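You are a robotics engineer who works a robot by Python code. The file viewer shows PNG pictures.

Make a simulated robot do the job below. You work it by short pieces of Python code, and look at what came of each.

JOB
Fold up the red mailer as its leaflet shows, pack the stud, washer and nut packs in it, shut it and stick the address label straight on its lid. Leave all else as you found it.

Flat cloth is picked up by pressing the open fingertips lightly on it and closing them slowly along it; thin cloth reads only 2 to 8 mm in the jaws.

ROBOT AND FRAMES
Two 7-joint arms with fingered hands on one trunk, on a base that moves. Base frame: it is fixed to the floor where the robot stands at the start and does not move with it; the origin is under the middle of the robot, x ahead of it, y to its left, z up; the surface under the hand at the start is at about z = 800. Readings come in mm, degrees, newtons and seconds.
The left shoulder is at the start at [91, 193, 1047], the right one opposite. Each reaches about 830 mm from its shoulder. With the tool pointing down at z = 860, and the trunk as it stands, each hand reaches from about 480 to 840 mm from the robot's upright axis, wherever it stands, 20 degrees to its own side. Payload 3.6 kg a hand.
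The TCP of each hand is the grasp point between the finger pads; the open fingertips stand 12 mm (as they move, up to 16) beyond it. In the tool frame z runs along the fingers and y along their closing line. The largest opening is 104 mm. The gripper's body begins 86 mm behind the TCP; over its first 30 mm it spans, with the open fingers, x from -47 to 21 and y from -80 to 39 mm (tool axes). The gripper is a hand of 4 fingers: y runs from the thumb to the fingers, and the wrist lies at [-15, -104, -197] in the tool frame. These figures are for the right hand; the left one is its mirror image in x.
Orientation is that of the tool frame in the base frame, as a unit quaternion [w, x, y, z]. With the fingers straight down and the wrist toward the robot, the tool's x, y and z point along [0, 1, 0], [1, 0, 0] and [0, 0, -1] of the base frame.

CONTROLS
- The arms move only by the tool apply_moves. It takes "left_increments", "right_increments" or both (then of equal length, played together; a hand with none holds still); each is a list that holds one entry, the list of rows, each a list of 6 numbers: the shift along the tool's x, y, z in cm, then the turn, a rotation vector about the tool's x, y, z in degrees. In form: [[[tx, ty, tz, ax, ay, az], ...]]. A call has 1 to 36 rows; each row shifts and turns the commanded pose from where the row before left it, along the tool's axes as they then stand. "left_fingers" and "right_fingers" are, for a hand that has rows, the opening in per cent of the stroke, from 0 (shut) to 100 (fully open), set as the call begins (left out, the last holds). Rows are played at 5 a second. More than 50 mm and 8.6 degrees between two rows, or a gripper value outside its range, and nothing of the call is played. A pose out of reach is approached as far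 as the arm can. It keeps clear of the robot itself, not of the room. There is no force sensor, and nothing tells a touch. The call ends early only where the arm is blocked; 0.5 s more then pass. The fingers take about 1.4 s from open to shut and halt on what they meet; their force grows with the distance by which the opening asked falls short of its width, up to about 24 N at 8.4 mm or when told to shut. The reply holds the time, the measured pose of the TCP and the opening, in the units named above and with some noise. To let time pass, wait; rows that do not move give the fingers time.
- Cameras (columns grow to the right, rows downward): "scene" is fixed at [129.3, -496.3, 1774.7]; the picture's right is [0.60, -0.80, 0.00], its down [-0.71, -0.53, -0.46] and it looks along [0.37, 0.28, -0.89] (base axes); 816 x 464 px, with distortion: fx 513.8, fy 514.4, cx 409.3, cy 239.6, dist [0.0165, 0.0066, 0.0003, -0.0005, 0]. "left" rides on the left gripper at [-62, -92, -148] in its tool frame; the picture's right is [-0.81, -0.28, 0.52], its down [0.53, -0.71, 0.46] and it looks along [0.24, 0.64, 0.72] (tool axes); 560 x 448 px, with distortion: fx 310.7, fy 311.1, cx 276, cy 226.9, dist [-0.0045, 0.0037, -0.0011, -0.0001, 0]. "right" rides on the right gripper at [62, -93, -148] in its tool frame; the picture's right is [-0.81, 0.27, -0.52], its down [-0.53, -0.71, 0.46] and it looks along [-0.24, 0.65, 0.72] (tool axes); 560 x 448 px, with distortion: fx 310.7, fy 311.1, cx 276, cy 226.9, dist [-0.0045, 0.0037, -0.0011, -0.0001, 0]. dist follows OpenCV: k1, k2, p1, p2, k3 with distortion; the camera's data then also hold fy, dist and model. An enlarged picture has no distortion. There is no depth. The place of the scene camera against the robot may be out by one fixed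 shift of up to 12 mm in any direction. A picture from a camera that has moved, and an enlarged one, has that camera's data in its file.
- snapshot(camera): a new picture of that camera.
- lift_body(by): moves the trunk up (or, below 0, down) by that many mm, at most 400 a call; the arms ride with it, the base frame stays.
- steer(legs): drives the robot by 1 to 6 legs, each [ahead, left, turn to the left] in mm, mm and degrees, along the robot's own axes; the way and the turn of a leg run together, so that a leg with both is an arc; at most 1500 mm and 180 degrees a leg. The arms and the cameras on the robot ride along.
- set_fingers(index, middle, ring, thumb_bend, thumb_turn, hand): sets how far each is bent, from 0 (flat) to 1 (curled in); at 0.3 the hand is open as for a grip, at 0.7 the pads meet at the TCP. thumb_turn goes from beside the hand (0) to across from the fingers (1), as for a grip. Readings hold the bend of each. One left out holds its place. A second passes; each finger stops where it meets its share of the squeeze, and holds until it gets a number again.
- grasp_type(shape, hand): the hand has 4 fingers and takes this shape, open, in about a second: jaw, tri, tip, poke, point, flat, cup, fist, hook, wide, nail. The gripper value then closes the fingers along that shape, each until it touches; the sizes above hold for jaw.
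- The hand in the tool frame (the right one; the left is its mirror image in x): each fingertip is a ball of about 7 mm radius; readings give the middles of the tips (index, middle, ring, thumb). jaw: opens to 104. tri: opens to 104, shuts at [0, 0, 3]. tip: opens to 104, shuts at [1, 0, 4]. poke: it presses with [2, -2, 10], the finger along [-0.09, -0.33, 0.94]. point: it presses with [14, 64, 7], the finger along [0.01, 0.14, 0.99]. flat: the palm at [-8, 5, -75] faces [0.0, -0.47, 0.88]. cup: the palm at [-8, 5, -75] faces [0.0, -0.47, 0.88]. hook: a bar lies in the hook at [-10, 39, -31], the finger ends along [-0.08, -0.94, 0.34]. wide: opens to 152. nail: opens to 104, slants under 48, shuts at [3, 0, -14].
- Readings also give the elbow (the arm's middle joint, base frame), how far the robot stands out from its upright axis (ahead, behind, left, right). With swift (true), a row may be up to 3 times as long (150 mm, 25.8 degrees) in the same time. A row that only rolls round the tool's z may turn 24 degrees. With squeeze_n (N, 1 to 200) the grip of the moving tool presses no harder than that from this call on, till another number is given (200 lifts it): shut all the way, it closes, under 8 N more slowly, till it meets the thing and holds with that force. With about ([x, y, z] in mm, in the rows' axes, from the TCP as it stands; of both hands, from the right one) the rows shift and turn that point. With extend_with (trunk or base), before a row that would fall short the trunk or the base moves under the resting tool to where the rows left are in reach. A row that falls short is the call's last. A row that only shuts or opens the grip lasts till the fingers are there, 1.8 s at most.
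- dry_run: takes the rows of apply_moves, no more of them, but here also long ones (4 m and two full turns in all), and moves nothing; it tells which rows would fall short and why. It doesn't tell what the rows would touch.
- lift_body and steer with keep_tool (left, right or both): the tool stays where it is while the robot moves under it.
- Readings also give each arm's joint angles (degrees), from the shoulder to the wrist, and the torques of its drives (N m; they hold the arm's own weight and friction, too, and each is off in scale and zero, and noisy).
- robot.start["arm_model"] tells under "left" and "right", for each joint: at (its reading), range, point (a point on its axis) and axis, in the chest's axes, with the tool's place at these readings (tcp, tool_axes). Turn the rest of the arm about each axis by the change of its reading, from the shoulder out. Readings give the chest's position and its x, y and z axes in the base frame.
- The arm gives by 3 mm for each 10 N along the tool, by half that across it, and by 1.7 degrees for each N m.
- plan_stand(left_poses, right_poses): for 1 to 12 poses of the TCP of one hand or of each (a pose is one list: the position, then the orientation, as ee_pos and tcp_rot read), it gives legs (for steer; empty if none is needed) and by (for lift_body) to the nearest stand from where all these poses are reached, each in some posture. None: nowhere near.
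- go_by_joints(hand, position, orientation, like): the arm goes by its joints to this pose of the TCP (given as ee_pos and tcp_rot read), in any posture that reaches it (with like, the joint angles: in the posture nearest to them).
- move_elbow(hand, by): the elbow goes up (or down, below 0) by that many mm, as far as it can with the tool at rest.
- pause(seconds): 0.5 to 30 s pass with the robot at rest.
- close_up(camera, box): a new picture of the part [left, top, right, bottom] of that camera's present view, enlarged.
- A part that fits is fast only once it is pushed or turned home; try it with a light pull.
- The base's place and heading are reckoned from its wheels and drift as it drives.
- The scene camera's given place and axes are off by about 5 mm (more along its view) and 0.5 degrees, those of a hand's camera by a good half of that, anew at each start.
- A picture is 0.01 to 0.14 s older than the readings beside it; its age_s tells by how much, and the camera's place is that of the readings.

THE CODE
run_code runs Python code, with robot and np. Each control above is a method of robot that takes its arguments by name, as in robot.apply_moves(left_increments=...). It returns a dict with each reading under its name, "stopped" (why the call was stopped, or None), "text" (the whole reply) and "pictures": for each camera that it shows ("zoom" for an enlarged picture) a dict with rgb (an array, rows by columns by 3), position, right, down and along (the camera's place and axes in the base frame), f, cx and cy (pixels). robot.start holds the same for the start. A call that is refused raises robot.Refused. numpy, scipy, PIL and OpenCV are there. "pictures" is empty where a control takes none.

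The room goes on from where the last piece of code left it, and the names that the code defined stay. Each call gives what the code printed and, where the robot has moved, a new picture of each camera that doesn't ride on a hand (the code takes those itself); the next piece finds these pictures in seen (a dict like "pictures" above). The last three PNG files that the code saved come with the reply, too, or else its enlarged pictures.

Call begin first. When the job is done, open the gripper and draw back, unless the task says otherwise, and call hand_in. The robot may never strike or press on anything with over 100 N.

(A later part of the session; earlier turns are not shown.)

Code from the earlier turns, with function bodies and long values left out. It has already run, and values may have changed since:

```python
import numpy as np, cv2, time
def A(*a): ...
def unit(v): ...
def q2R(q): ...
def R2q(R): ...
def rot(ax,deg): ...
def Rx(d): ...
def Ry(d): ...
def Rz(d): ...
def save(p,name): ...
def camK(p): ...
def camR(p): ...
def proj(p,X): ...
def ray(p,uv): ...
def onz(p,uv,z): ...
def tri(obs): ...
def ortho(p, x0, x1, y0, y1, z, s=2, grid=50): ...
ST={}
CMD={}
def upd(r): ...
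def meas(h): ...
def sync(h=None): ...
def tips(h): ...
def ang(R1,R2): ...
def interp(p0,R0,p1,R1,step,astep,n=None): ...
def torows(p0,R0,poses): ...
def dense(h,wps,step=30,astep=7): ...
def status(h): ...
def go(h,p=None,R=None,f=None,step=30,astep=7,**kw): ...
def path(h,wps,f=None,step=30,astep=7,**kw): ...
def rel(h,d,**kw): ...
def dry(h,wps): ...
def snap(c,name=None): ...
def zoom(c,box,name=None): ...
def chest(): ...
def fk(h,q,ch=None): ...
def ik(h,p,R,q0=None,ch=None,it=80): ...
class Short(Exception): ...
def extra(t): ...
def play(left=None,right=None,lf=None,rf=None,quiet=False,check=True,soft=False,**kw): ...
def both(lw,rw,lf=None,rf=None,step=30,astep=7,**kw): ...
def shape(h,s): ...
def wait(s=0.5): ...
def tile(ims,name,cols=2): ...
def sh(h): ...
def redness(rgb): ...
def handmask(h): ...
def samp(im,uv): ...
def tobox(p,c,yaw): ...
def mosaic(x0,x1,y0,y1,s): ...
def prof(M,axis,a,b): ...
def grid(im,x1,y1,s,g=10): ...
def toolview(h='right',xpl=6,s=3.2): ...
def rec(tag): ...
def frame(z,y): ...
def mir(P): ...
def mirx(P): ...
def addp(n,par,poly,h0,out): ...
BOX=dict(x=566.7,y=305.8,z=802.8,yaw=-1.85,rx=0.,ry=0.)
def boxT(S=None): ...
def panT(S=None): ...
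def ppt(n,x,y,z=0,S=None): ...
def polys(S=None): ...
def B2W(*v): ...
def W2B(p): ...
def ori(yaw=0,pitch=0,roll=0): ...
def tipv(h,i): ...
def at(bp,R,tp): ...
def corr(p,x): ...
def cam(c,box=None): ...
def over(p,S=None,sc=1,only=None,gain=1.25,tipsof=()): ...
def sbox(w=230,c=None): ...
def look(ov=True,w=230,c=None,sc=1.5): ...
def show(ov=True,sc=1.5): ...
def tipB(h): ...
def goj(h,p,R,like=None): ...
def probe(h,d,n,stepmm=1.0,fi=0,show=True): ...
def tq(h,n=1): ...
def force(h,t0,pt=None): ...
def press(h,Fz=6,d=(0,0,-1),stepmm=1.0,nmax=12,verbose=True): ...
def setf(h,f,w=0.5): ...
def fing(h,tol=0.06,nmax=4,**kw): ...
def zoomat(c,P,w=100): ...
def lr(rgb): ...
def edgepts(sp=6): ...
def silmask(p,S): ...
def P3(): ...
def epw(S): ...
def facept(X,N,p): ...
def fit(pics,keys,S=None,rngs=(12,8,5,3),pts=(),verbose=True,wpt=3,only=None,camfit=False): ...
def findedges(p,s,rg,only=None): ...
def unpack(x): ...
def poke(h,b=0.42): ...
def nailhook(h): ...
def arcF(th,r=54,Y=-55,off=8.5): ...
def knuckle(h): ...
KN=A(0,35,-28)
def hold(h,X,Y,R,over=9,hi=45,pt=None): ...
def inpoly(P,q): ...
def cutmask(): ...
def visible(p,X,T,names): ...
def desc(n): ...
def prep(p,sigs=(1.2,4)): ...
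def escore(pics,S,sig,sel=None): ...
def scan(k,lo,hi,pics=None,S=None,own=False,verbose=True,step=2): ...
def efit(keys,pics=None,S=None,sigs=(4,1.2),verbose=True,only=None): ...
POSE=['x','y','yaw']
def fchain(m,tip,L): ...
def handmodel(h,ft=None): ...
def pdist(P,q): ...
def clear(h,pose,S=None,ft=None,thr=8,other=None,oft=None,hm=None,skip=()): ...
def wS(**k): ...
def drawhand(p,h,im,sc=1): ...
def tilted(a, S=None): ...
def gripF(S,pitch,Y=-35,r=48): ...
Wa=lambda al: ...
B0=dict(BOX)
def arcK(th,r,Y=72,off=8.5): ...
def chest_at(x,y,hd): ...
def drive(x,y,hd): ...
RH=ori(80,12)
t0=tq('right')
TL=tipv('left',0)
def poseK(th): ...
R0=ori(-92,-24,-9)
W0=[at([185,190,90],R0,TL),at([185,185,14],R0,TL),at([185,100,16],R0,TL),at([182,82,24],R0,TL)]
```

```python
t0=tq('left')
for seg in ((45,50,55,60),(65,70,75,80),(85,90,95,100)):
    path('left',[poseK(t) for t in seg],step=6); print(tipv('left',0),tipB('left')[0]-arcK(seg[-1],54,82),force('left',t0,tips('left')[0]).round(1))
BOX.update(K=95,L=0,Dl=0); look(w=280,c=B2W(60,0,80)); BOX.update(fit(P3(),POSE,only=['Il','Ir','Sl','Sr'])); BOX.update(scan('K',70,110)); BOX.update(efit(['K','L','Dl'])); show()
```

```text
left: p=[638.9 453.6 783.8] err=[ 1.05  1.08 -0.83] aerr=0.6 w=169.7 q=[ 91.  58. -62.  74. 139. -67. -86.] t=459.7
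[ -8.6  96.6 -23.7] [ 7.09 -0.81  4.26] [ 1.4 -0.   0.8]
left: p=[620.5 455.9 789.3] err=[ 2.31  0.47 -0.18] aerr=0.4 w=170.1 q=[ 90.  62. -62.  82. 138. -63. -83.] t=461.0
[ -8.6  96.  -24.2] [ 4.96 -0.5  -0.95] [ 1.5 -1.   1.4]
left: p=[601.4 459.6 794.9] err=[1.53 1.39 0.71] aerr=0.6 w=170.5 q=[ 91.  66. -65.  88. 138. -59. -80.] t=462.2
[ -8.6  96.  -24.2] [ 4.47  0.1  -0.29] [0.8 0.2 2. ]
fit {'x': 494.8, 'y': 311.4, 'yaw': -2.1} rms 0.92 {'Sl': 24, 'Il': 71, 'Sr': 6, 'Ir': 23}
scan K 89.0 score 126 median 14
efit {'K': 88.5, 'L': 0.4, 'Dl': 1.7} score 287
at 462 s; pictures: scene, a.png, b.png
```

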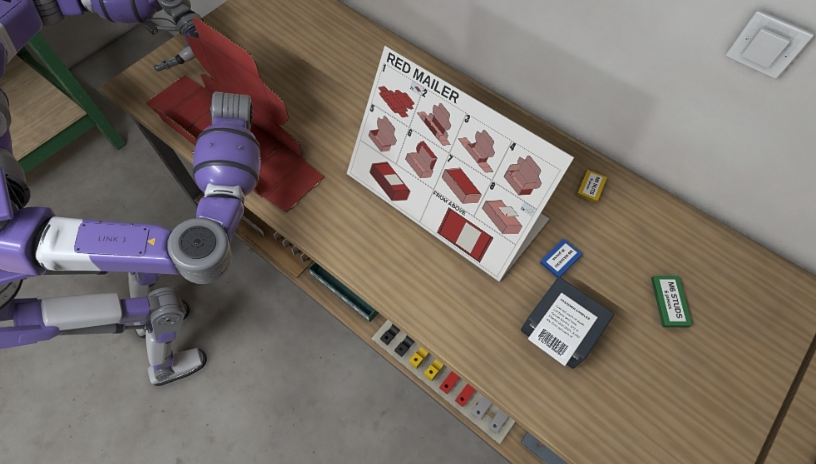

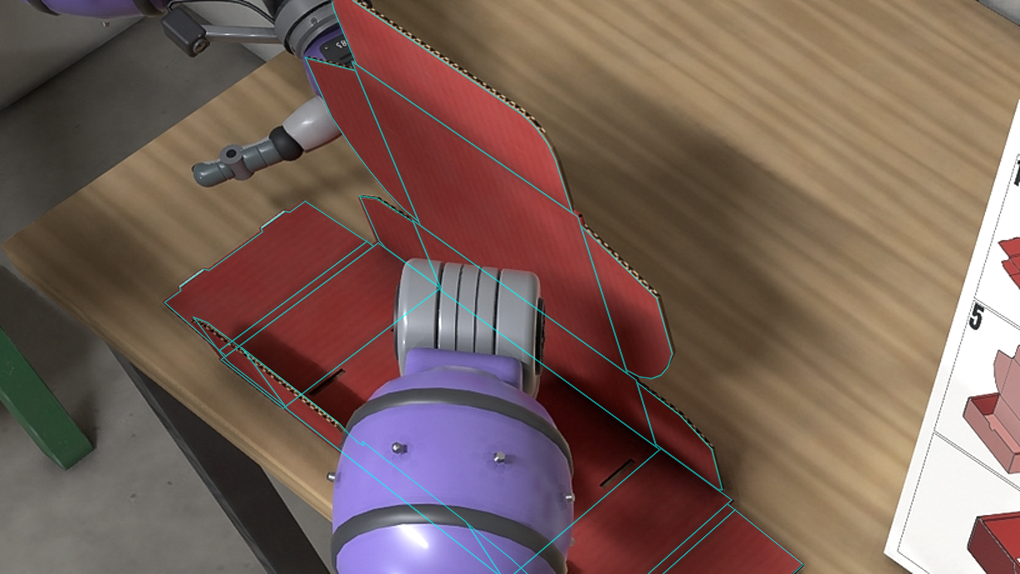

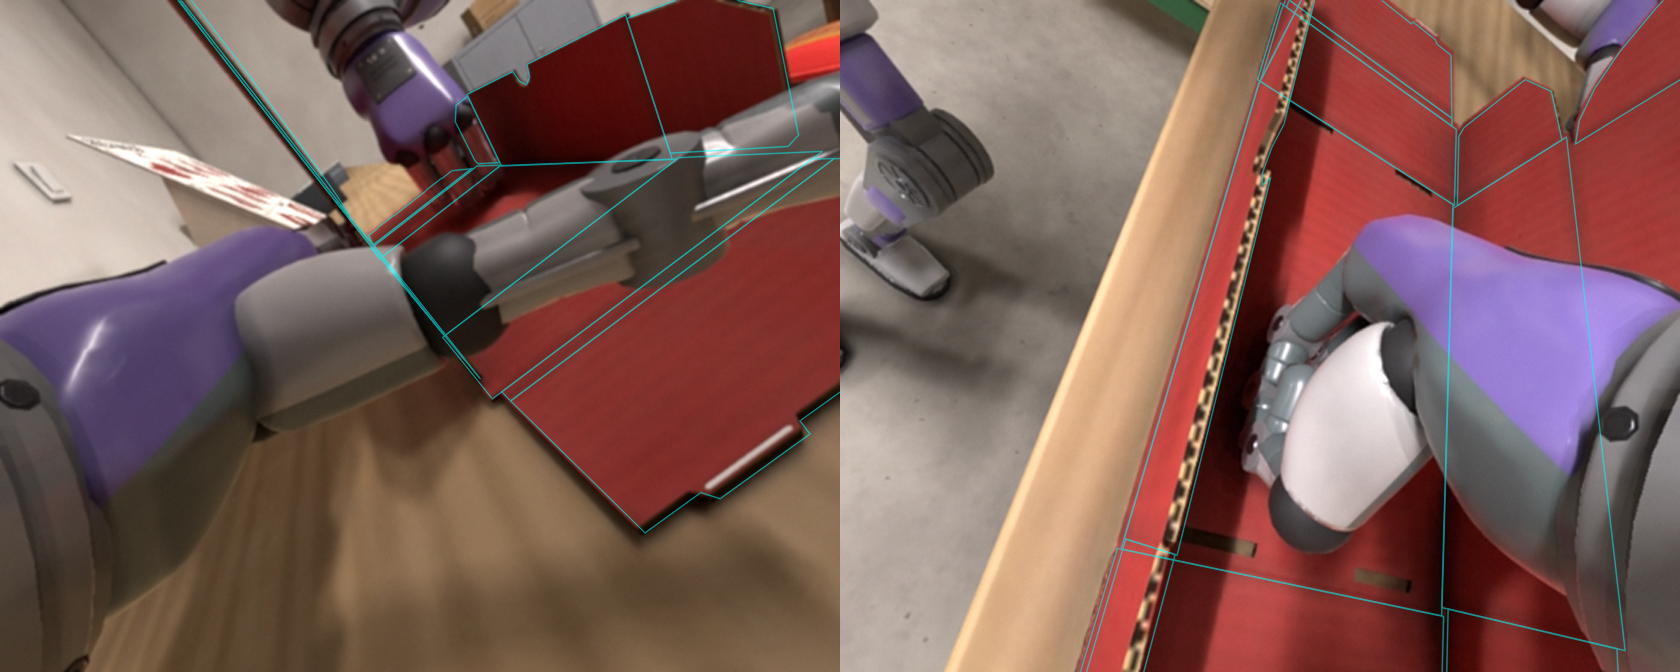

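```python
path('left',[poseK(t) for t in (80,70,60,50,42)],step=8)
rel('right',[0,0,100])
shape('right','jaw'); wait(1.5); setf('right',16); print(ST['right_fingertips'])
BOX.update(K=54); look(w=280,c=B2W(60,0,80)); BOX.update(fit(P3(),POSE,only=['Il','Ir','Sl','Sr'])); BOX.update(scan('K',40,70)); BOX.update(efit(['K','L','Dl'])); BOX.update(scan('F',75,100)); show()
PH=at([-63,55,9],ori(0,0),[0,0,4]); PH0=at([-70,55,90],ori(0,0),[0,0,4])
print(clear('right',PH,wS(K=135,L=0),thr=6,other=poseK(135)),clear('left',poseK(135),wS(K=135,L=0),thr=6))
dry('right',[PH0,PH]);
```

```text
left: p=[653.8 461.  783.9] err=[0.22 2.12 0.12] aerr=0.5 w=168.1 q=[ 92.  57. -63.  70. 139. -67. -85.] t=464.8
right: p=[467.3 250.1 881.9] err=[ 0.8  -2.88 -0.59] aerr=0.3 w=9.5 q=[118.  31. -71.  99. 100. -85. -33.] t=466.1
[[5.5, 14.7, 3.9], [-11.2, 16.2, 3.8], [-27.8, 16.2, -0.1], [0.2, -15.9, 2.9]]
fit {'x': 495.3, 'y': 312.7, 'yaw': -2.1} rms 1.89 {'Sl': 12, 'Il': 67, 'Sr': 3, 'Ir': 42}
scan K 47.5 score 110 median 39
efit {'K': 47.2, 'L': 1.0, 'Dl': 4.4} score 300
scan F 86.0 score 82 median 67
{'B:middle3': 0.8, 'B:ring3': 4.7, 'B:index3': 0.7, 'F:thumb2': 2.8, 'L:palm': -14.3, 'L:ring1': -3.7, 'L:index1': -6.6, 'L:middle1': -8.0, 'T:wrist': -5.3, 'T:palm': 4.7, 'T:flange': -13.9, 'table:middle3': 4.3, 'table:thumb2': 4.7, 'table:index3': 4.2} {'K:index3': -1.0, 'L:index3': 4.2}
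every row is in reach
right fingertips at the last pose, as now bent (base frame): [[450.0, 375.0, 812.0], [451.0, 358.0, 812.0], [450.0, 342.0, 816.0], [419.0, 371.0, 813.0]]
at 471 s; pictures: scene, a.png, b.png
```

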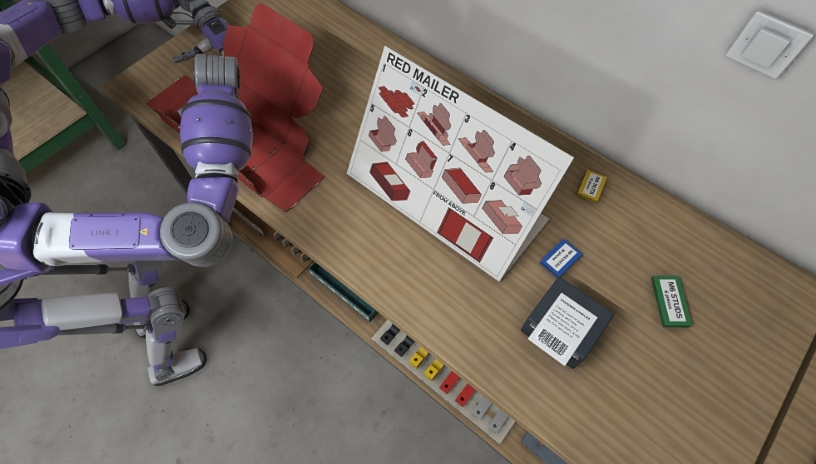

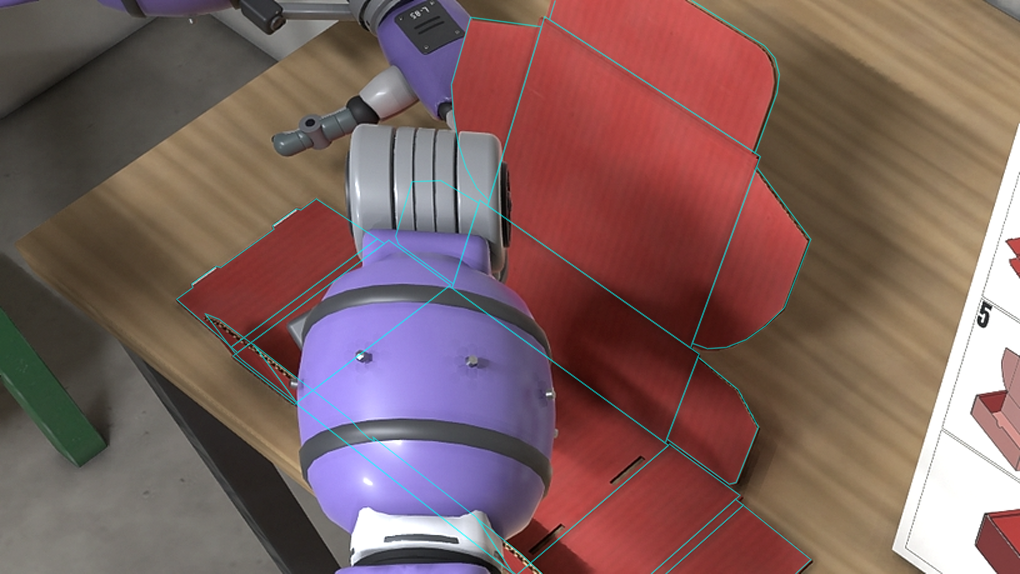

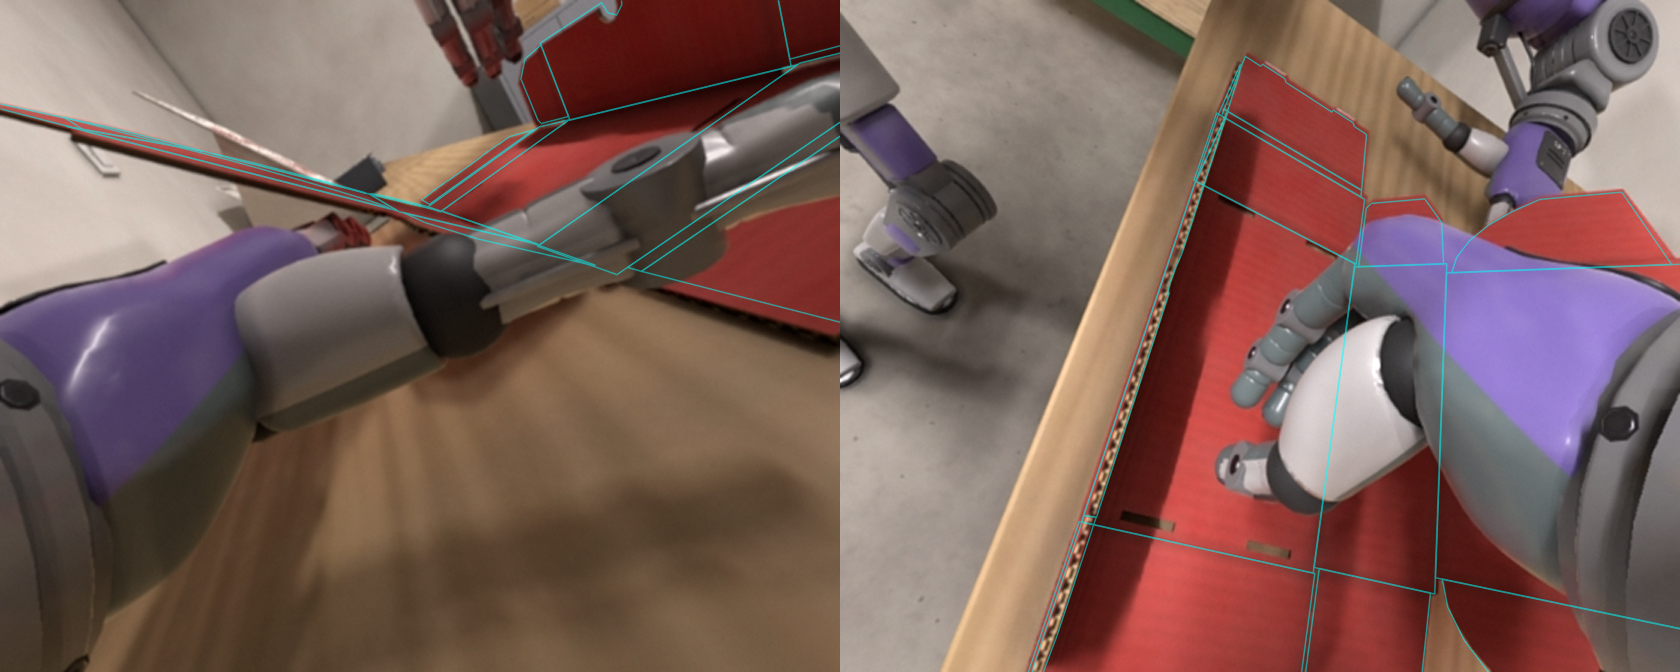

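```python
RH=ori(0,-15)
PH=at([-67,55,10.5],RH,[0,0,4]); PH0=at([-72,55,90],RH,[0,0,4])
ftc=[[6,8,4],[-11,8,4],[-27,8,0],[0,-8,3]]
print(clear('right',PH,wS(K=135,L=0),thr=6,other=poseK(135),ft=ftc)); print(clear('right',PH,thr=6),clear('right',at([-70,55,50],RH,[0,0,4]),thr=6))
path('right',[(CMD['right'][0]+A(0,0,25),None),PH0]); path('right',[at([-70,55,50],RH,[0,0,4]),PH],step=10)
go('right',None,None,f=0,squeeze_n=12); print(tipB('right'))
def poseK(th,r=54,Y=80):
    yaw=np.interp(th,[15,50,140],[-92,-101,-103]); pit=np.interp(th,[15,50,140],[-24,-28,-20])
    return at(arcK(th,r,Y=Y),ori(yaw,pit,0),TL)
path('left',[poseK(50,62)]+[poseK(t) for t in range(60,126,5)],step=9)
BOX.update(K=118,L=0,Dl=0); look(w=280,c=B2W(30,0,80)); BOX.update(fit(P3(),POSE,only=['Il','Ir','Sl','Sr'])); BOX.update(scan('K',95,135)); BOX.update(efit(['K','L','Dl'])); show()
```

```text
{'B:middle3': 4.2, 'B:thumb2': 3.8, 'B:index3': 4.2, 'F:index2': 4.1, 'F:middle3': -0.4, 'F:thumb2': -1.0, 'F:index3': -0.4, 'F:ring3': -1.1, 'L:palm': 1.3, 'L:middle1': 6.0, 'table:thumb2': 4.0}
{'table:thumb2': 2.0} {'F:index3': 5.9}
right: p=[424.9 370.6 895.8] err=[ 0.63  0.25 -0.66] aerr=0.3 w=16.0 q=[ 116.   19.  -80.  143.   37. -105.   87.] t=474.4
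right: p=[428.8 370.8 817.2] err=[-0.47  0.63  0.24] aerr=0.3 w=16.0 q=[109.  21. -93. 140.  21. -98.  89.] t=476.6
right: p=[428.8 370.9 817.6] err=[-0.47  0.73  0.64] aerr=0.1 w=0.5 q=[109.  21. -93. 140.  21. -98.  89.] t=478.1
[[-61.55  62.21  12.51]
 [-62.07  45.51  13.63]
 [-63.46  28.01  16.49]
 [-75.34  56.52  11.42]]
left: p=[575.8 466.8 795.6] err=[4.47 1.04 2.4 ] aerr=2.0 w=173.3 q=[ 89.  70. -65.  98. 135. -55. -75.] t=482.1
fit {'x': 491.6, 'y': 316.4, 'yaw': -1.8} rms 0.79 {'Il': 15, 'Ir': 10, 'Sl': 7, 'Sr': 11}
scan K 96.5 score 13 median 6
efit {'K': 95.8, 'L': 0.5, 'Dl': -17.8} score 80
at 482 s; pictures: scene, a.png, b.png
```

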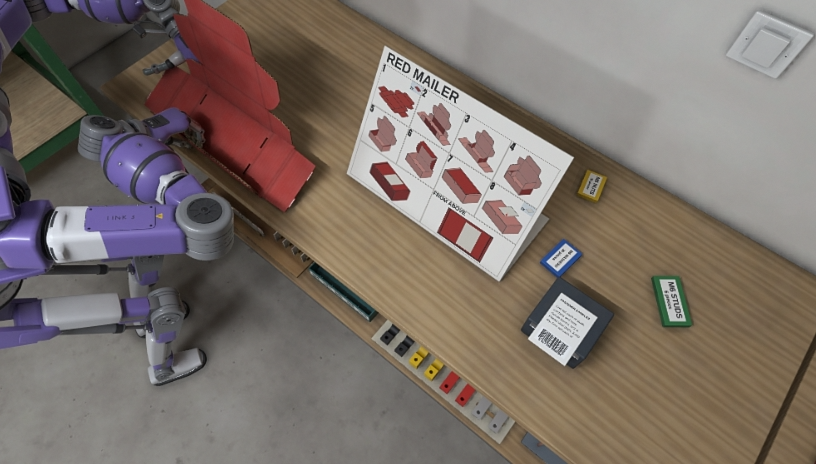

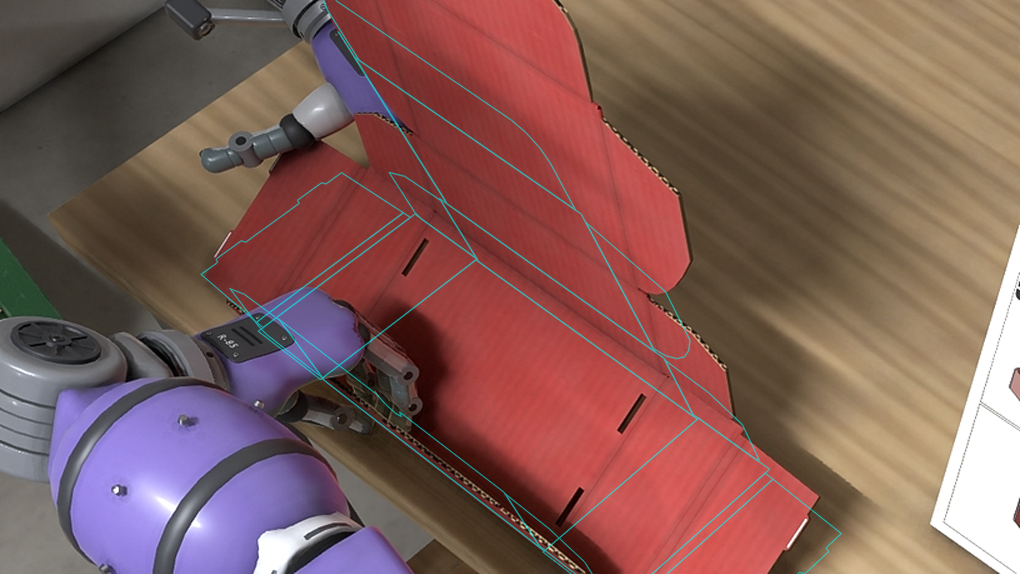

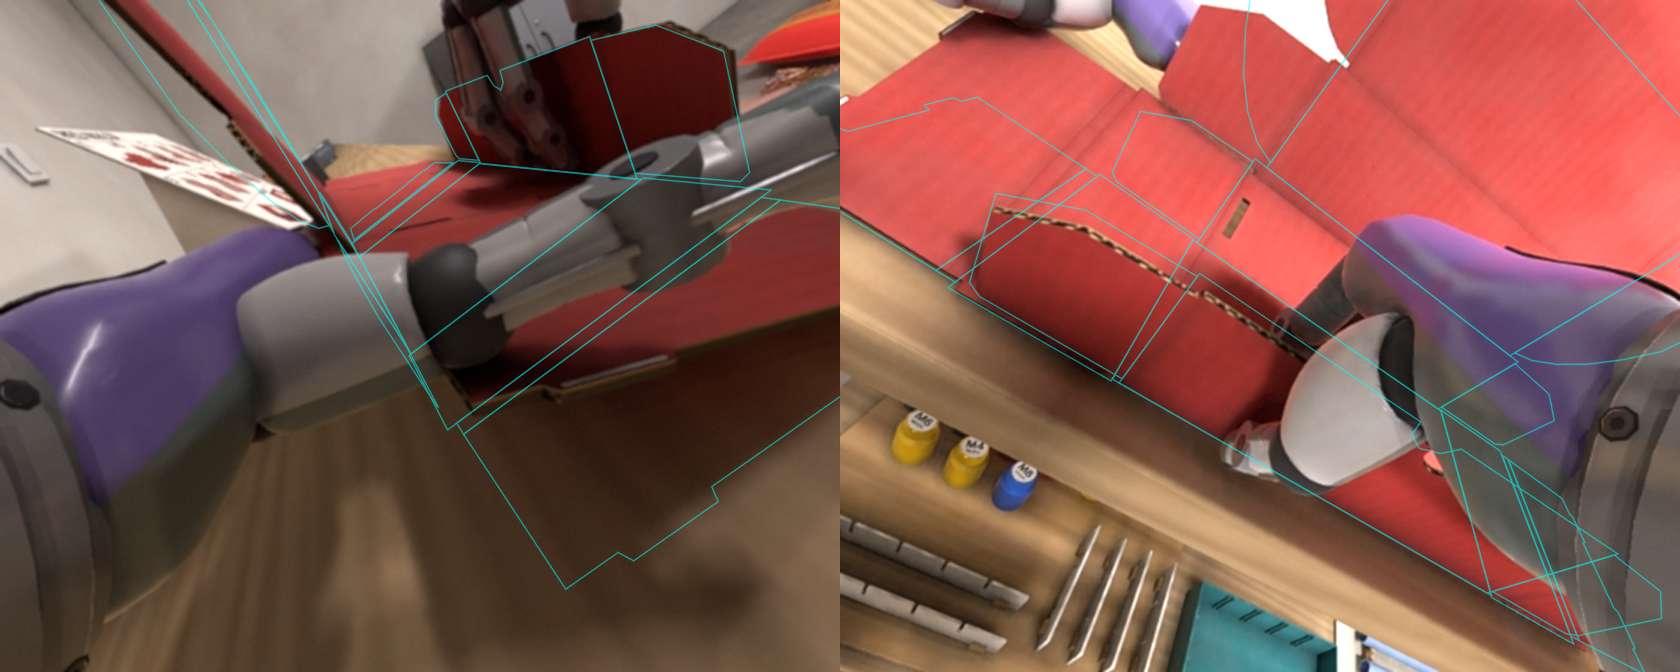

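```python
path('left',[poseK(t) for t in range(120,49,-10)]+[poseK(42,70)],step=9)
go('right',None,None,f=16,squeeze_n=200)
BOX.update(x=495,y=313,yaw=-2,K=50,L=0,Dl=0); look(w=280,c=B2W(30,0,80)); BOX.update(fit(P3(),POSE,only=['Il','Ir','Sl','Sr'])); BOX.update(scan('K',35,70)); BOX.update(efit(['K','L','Dl'])); BOX.update(scan('F',70,105)); show()
```

```text
left: p=[642.8 464.4 775.8] err=[ 0.34  1.48 -1.09] aerr=0.3 w=168.2 q=[ 90.  61. -64.  77. 140. -62. -86.] t=486.2
right: p=[428.7 370.  818.2] err=[-0.57 -0.17  1.24] aerr=0.3 w=15.5 q=[109.  21. -93. 141.  21. -98.  89.] t=487.7
fit {'x': 490.3, 'y': 306.2, 'yaw': -6.9} rms 1.72 {'Sl': 11, 'Il': 80, 'Sr': 8, 'Ir': 33}
scan K 49.0 score 132 median 42
efit {'K': 48.1, 'L': 0.9, 'Dl': 4.0} score 242
scan F 84.0 score 49 median 27
at 488 s; pictures: scene, a.png, b.png
```

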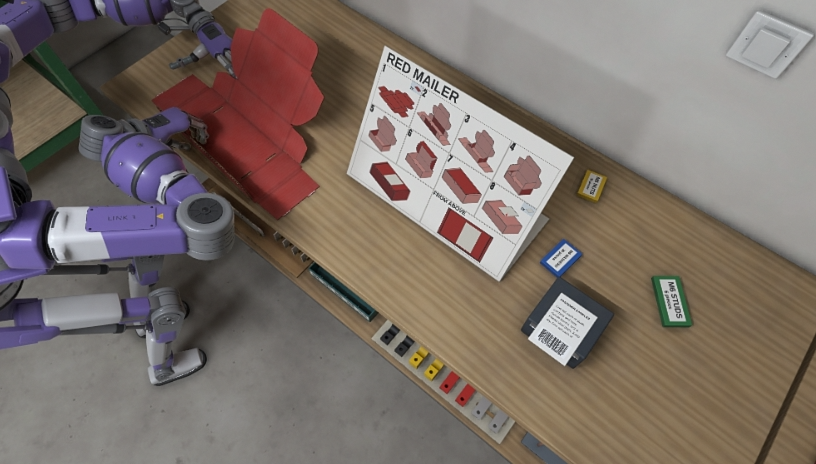

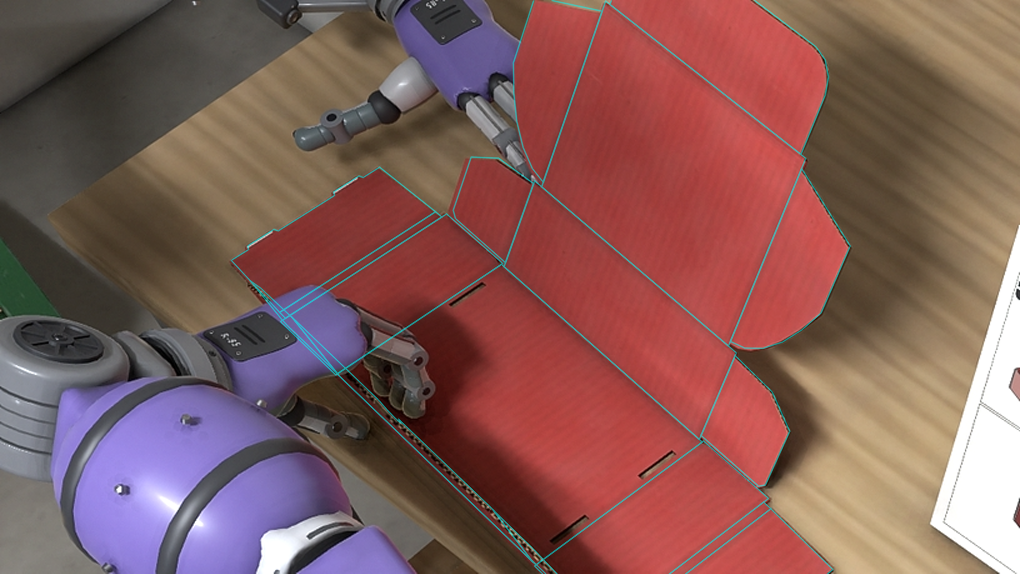

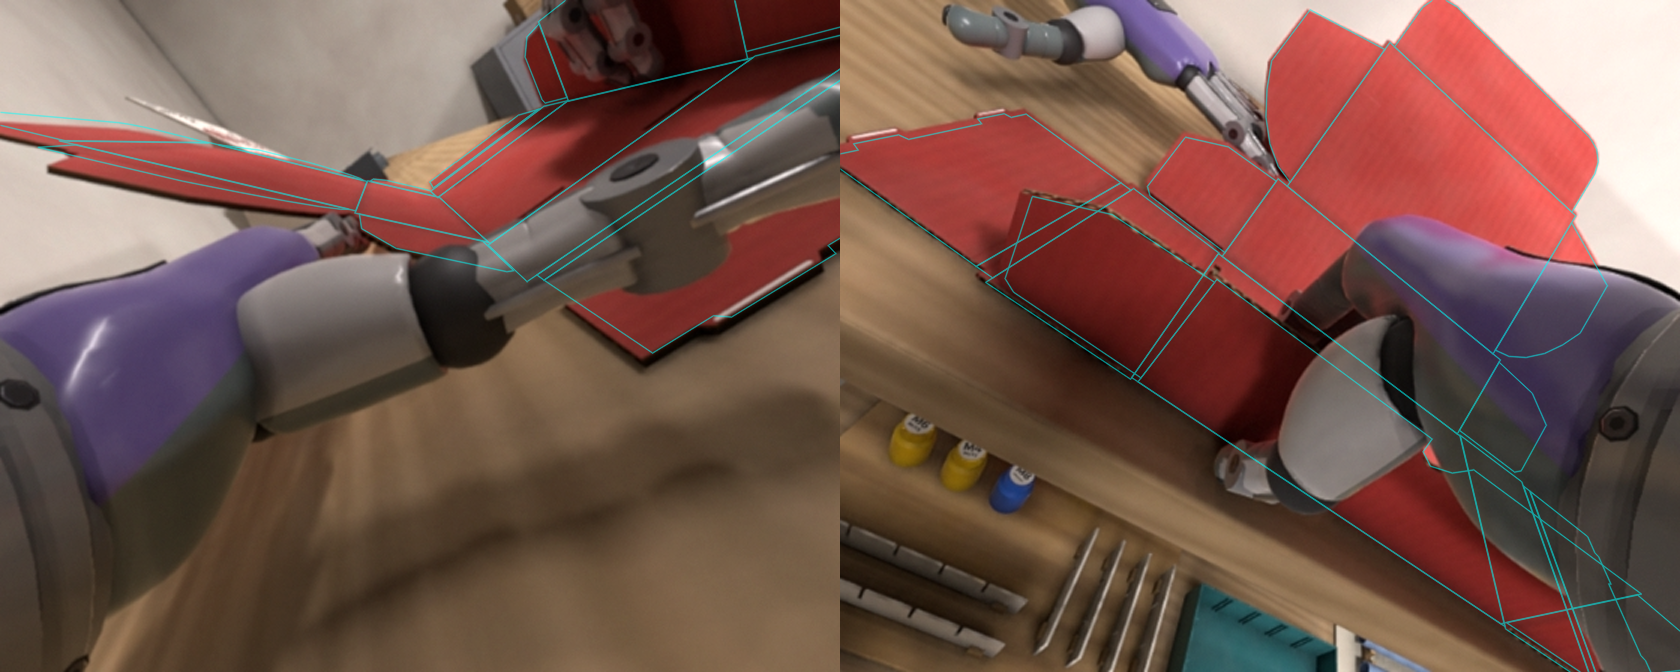

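```python
go('right',*at([-72,55,95],ori(0,-10),[0,0,4]),step=12)
fing('right',index=0.2,middle=0.2,ring=0.2); fing('right',thumb_bend=0.87,tol=0.03); print(ST['right_fingertips'],ST['right_bend'])
look(w=280,c=B2W(30,0,80)); BOX.update(efit(POSE+['ry','z','K','F'])); show()
```

```text
right: p=[423.3 370.5 902.2] err=[-1.39  0.95  0.66] aerr=0.2 w=15.8 q=[ 124.   17.  -82.  139.   48. -105.   95.] t=489.8
[[7.7, 73.4, -3.9], [-10.6, 76.4, -0.1], [-29.0, 73.3, -5.2], [-1.4, 15.2, -6.6]] [0.19, 0.2, 0.2, 0.93, 0.9]
efit {'x': 489.4, 'y': 306.7, 'yaw': -6.8, 'ry': -0.7, 'z': 802.7, 'K': 46.2, 'F': 85.8} score 322
at 497 s; pictures: scene, a.png, b.png
```

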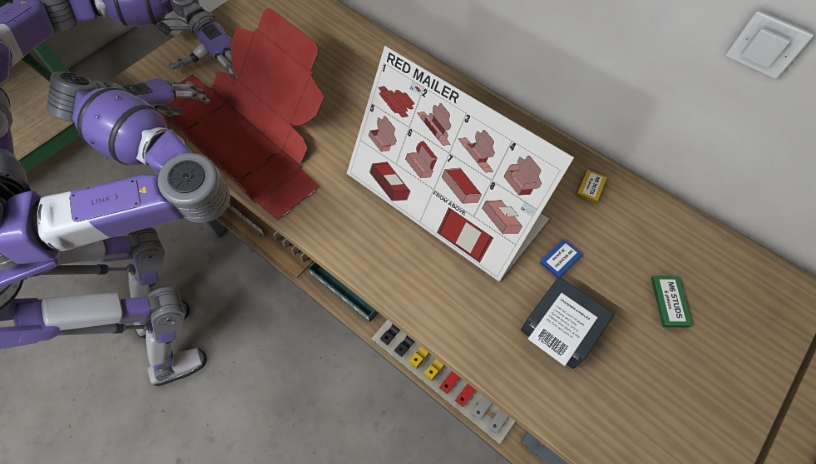

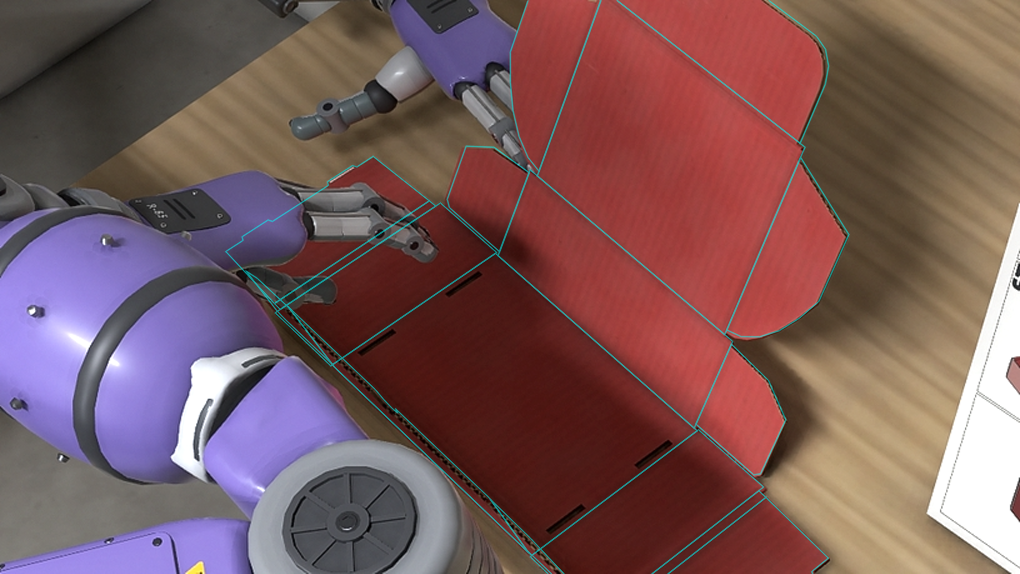

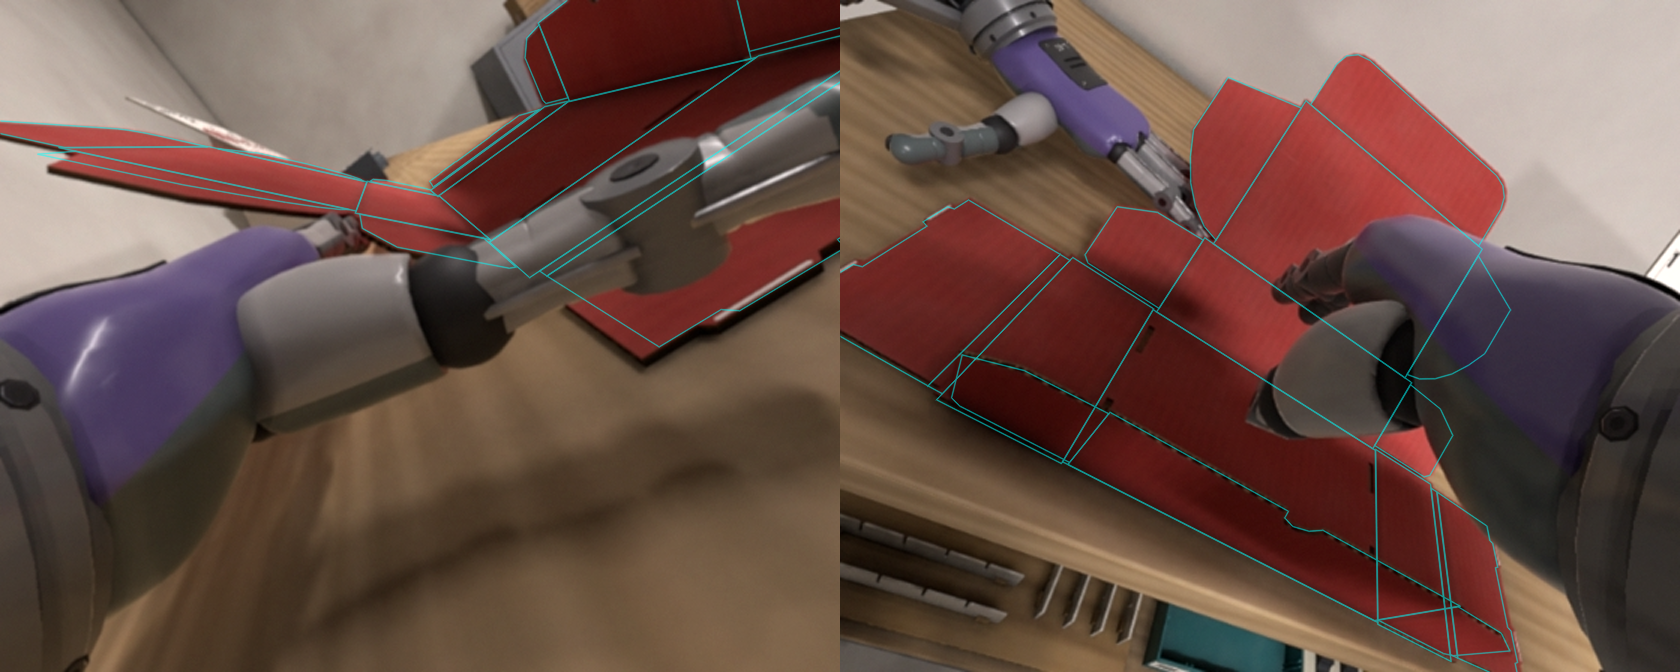

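```python
BOX.update(ry=0,z=802.6,K=47,L=0,Dl=0)
RH=ori(0,-1); tt=tipv('right',3)
W=[at([-83,62,100],RH,tt),at([-83,62,45],RH,tt),at([-78,62,20],RH,tt)]
print(clear('right',W[1],thr=5),clear('right',at([-77,62,14],RH,tt),wS(K=135),thr=5))
path('right',W,step=12)
press('right',8,stepmm=1.5,nmax=12); print(tipB('right'))
path('left',[poseK(42,66)]+[poseK(t) for t in range(55,106,5)],step=9)
BOX.update(K=98); look(w=280,c=B2W(30,0,80)); BOX.update(efit(POSE+['K'])); BOX.update(scan('K',80,115)); show()
```

```text
{'F:thumb2': 4.3} {'B:middle3': 0.2, 'B:index3': 3.9, 'F:thumb2': 0.6, 'table:middle3': 3.7}
right: p=[405.4 379.5 816.1] err=[ 1.03 -1.13  0.36] aerr=0.3 w=42.4 q=[122.  16. -96. 137.  45. -96. 101.] t=500.1
0 F [-0.6 -0.6  1.2] err [-0.37 -0.13  0.16] tipz [17.2 13.4 18.4 17.2]
1 F [-0.4 -0.8  1. ] err [ 1.13 -0.03 -0.44] tipz [15.1 11.3 16.3 17.6]
2 F [-0.4 -0.8  0.9] err [-0.07  0.17 -0.04] tipz [14.  10.2 15.2 16.6]
3 F [-0.1 -0.6  0.7] err [ 0.03 -0.63  0.46] tipz [13.   9.2 14.2 13.6]
4 F [ 0.2 -1.2  0.5] err [ 0.93 -0.13 -0.54] tipz [10.5  6.7 11.7 12.2]
5 F [ 0.5 -0.6  1.1] err [0.83 0.17 0.56] tipz [10.3  6.5 11.5 11.8]
6 F [-0.2 -0.7  4.3] err [0.83 0.57 1.56] tipz [10.2  6.6 11.4 10.2]
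7 F [ 0.3 -1.5  6.4] err [1.23 0.27 3.26] tipz [10.8  5.8 12.  13.3]
8 F [-1.4 -0.5  6. ] err [1.03 0.17 3.46] tipz [ 9.7  7.8 11.   9.3]
9 F [-1.1 -1.4 13.6] err [1.63 0.97 5.76] tipz [11.4  6.2 12.7 11.6]
[[-18.44  72.07  11.44]
 [-15.83  53.67   6.24]
 [-18.7   35.37  12.68]
 [-76.34  64.11  11.56]]
left: p=[595.3 450.2 795.1] err=[ 0.71  0.78 -0.9 ] aerr=0.4 w=169.7 q=[ 94.  63. -66.  88. 136. -62. -80.] t=510.3
efit {'x': 488.7, 'y': 307.5, 'yaw': -6.6, 'K': 99.5} score 219
scan K 99.5 score 105 median 40
at 510 s; pictures: scene, a.png, b.png
```

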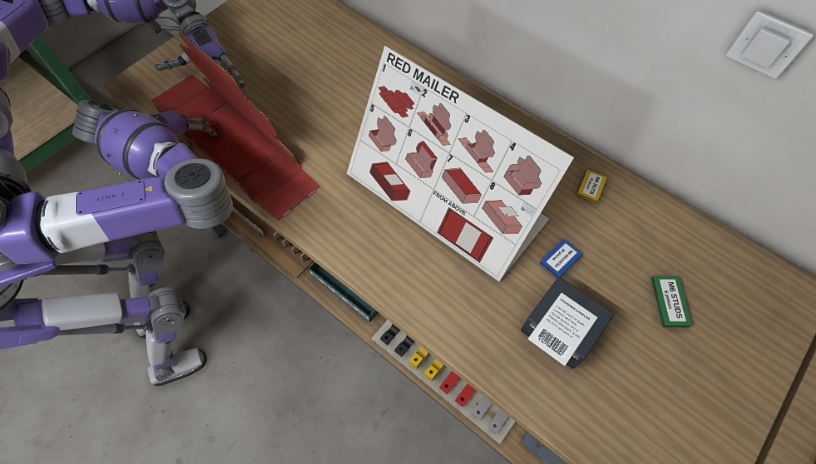

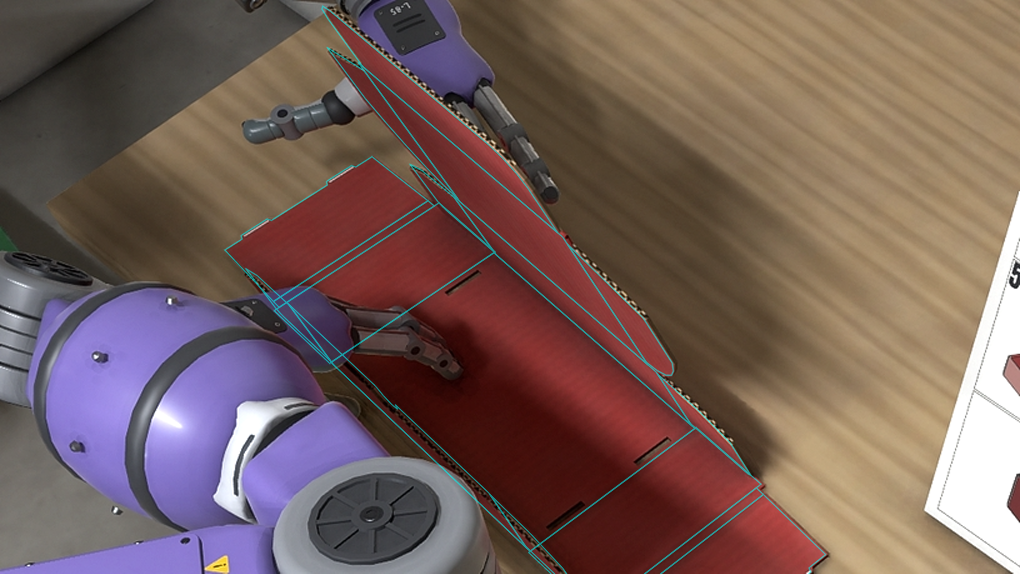

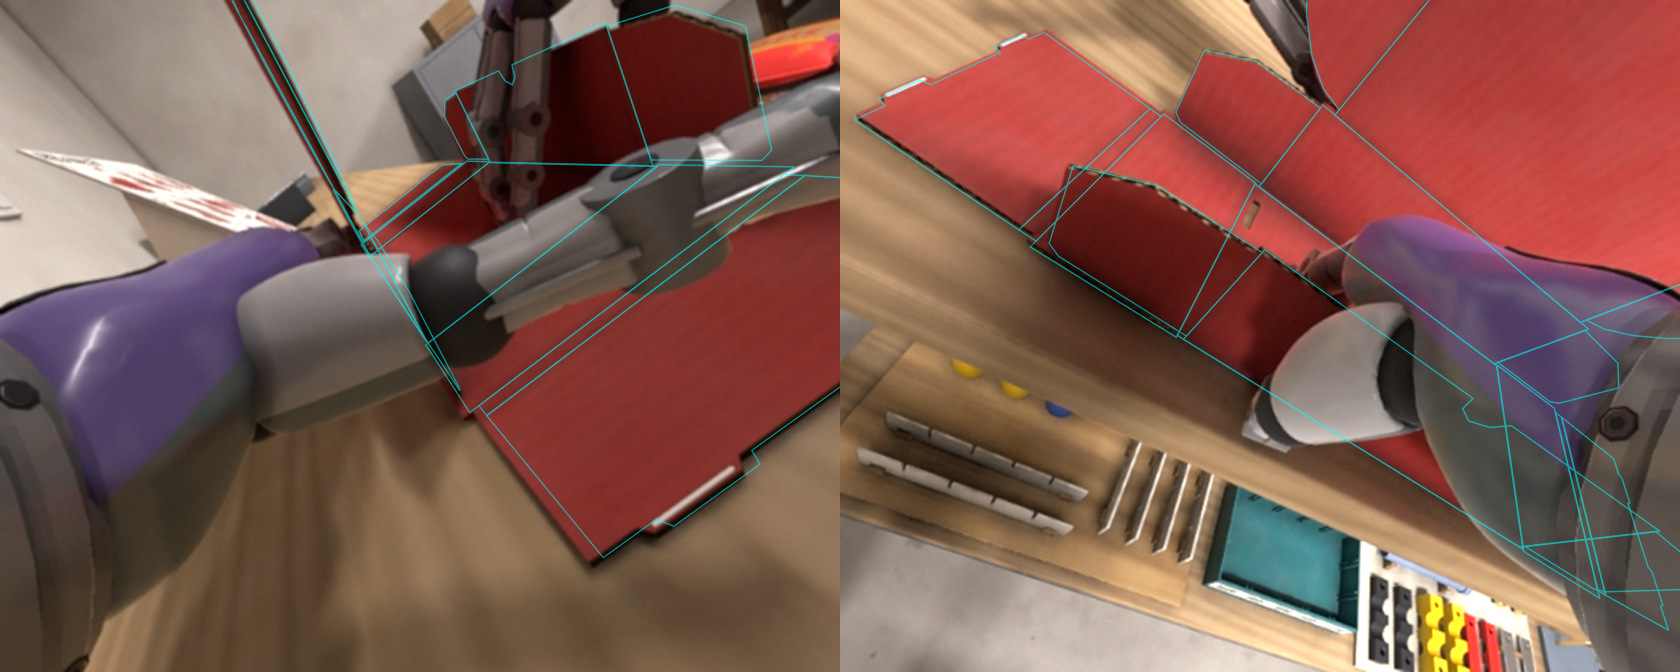

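```python
print(clear('left',poseK(138),wS(K=134),thr=6,other=meas('right')))
path('left',[poseK(t) for t in (110,115,120,125,130,134,138)],step=9)
BOX.update(K=132); look(w=280,c=B2W(30,0,80)); BOX.update(scan('K',115,145)); BOX.update(efit(POSE+['K','L'])); tile([over(p) for p in P3()],'c.png',cols=3)
path('left',[poseK(t) for t in (130,120,110,100,90,80,72)],step=9)
BOX.update(K=90,L=0); look(w=280,c=B2W(30,0,80)); BOX.update(scan('K',70,105)); BOX.update(efit(POSE+['K','L'])); show()
```

```text
{'K:index2': 5.9, 'K:index3': -2.9}
left: p=[568.8 457.  788.3] err=[1.9  0.82 0.14] aerr=0.8 w=171.3 q=[ 92.  67. -67.  96. 133. -59. -76.] t=512.2
scan K 128.5 score 83 median 27
efit {'x': 490.0, 'y': 306.9, 'yaw': -5.7, 'K': 130.4, 'L': -2.4} score 201
left: p=[621.1 446.9 786.5] err=[-0.14  1.2   0.05] aerr=0.2 w=168.5 q=[ 93.  60. -65.  79. 138. -65. -85.] t=514.7
scan K 84.5 score 94 median 37
efit {'x': 490.8, 'y': 307.2, 'yaw': -5.9, 'K': 84.2, 'L': 0.8} score 191
at 515 s; pictures: scene, a.png, b.png
```

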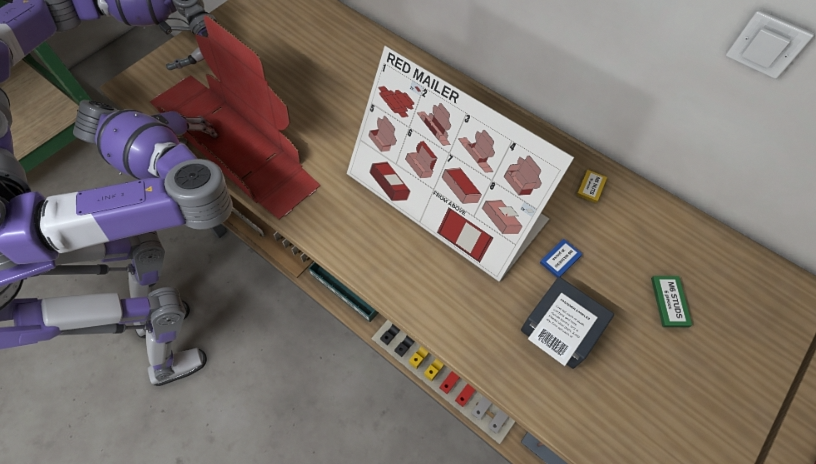

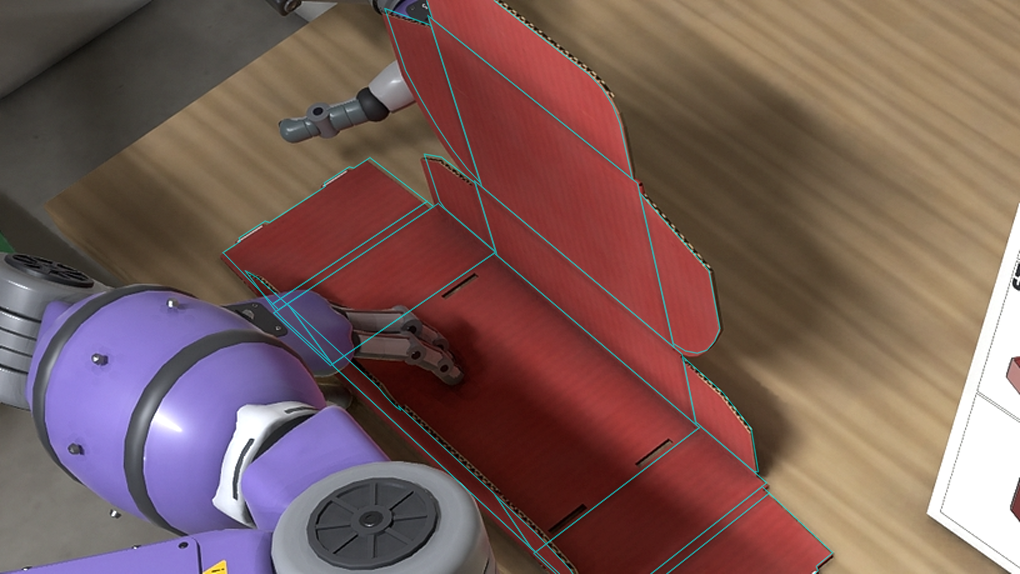

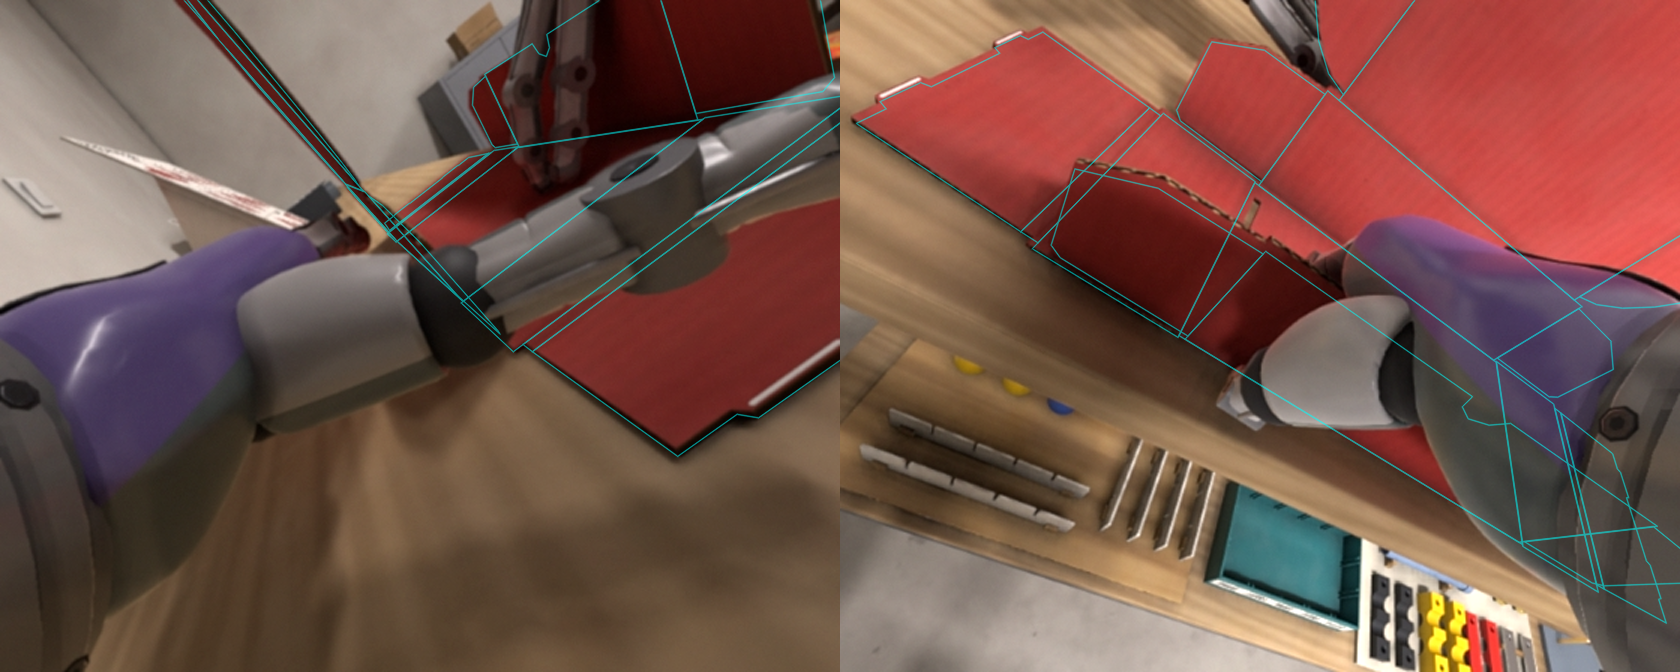

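```python
path('left',[poseK(t) for t in (85,95,105,115,125,132,138,144)],step=9)
BOX.update(K=136,L=-3); look(w=280,c=B2W(30,0,80)); BOX.update(efit(POSE+['K','L']))
path('left',[poseK(t) for t in (135,125,110,100,90,80,72)],step=9)
BOX.update(K=89,L=0); look(w=280,c=B2W(30,0,80)); BOX.update(scan('K',70,105)); BOX.update(scan('F',75,100)); BOX.update(efit(POSE+['K','L','F'])); show(); print(ST['right_fingertips'])
```

```text
left: p=[563.8 458.2 786.2] err=[0.5  0.84 1.62] aerr=0.6 w=171.0 q=[ 91.  68. -66.  97. 132. -58. -77.] t=517.4
efit {'x': 489.5, 'y': 306.9, 'yaw': -5.5, 'K': 134.8, 'L': -1.4} score 194
left: p=[619.3 448.6 787.2] err=[-0.86  2.33  0.75] aerr=0.4 w=168.5 q=[ 93.  60. -65.  80. 138. -65. -84.] t=520.1
scan K 93.0 score 95 median 32
scan F 89.5 score 46 median 35
efit {'x': 488.7, 'y': 307.6, 'yaw': -5.3, 'K': 92.8, 'L': -0.0, 'F': 90.2} score 223
[[7.4, 72.8, -3.3], [-10.8, 76.4, 1.9], [-29.0, 73.3, -5.2], [9.7, 11.5, -4.3]]
at 520 s; pictures: scene, a.png, b.png
```

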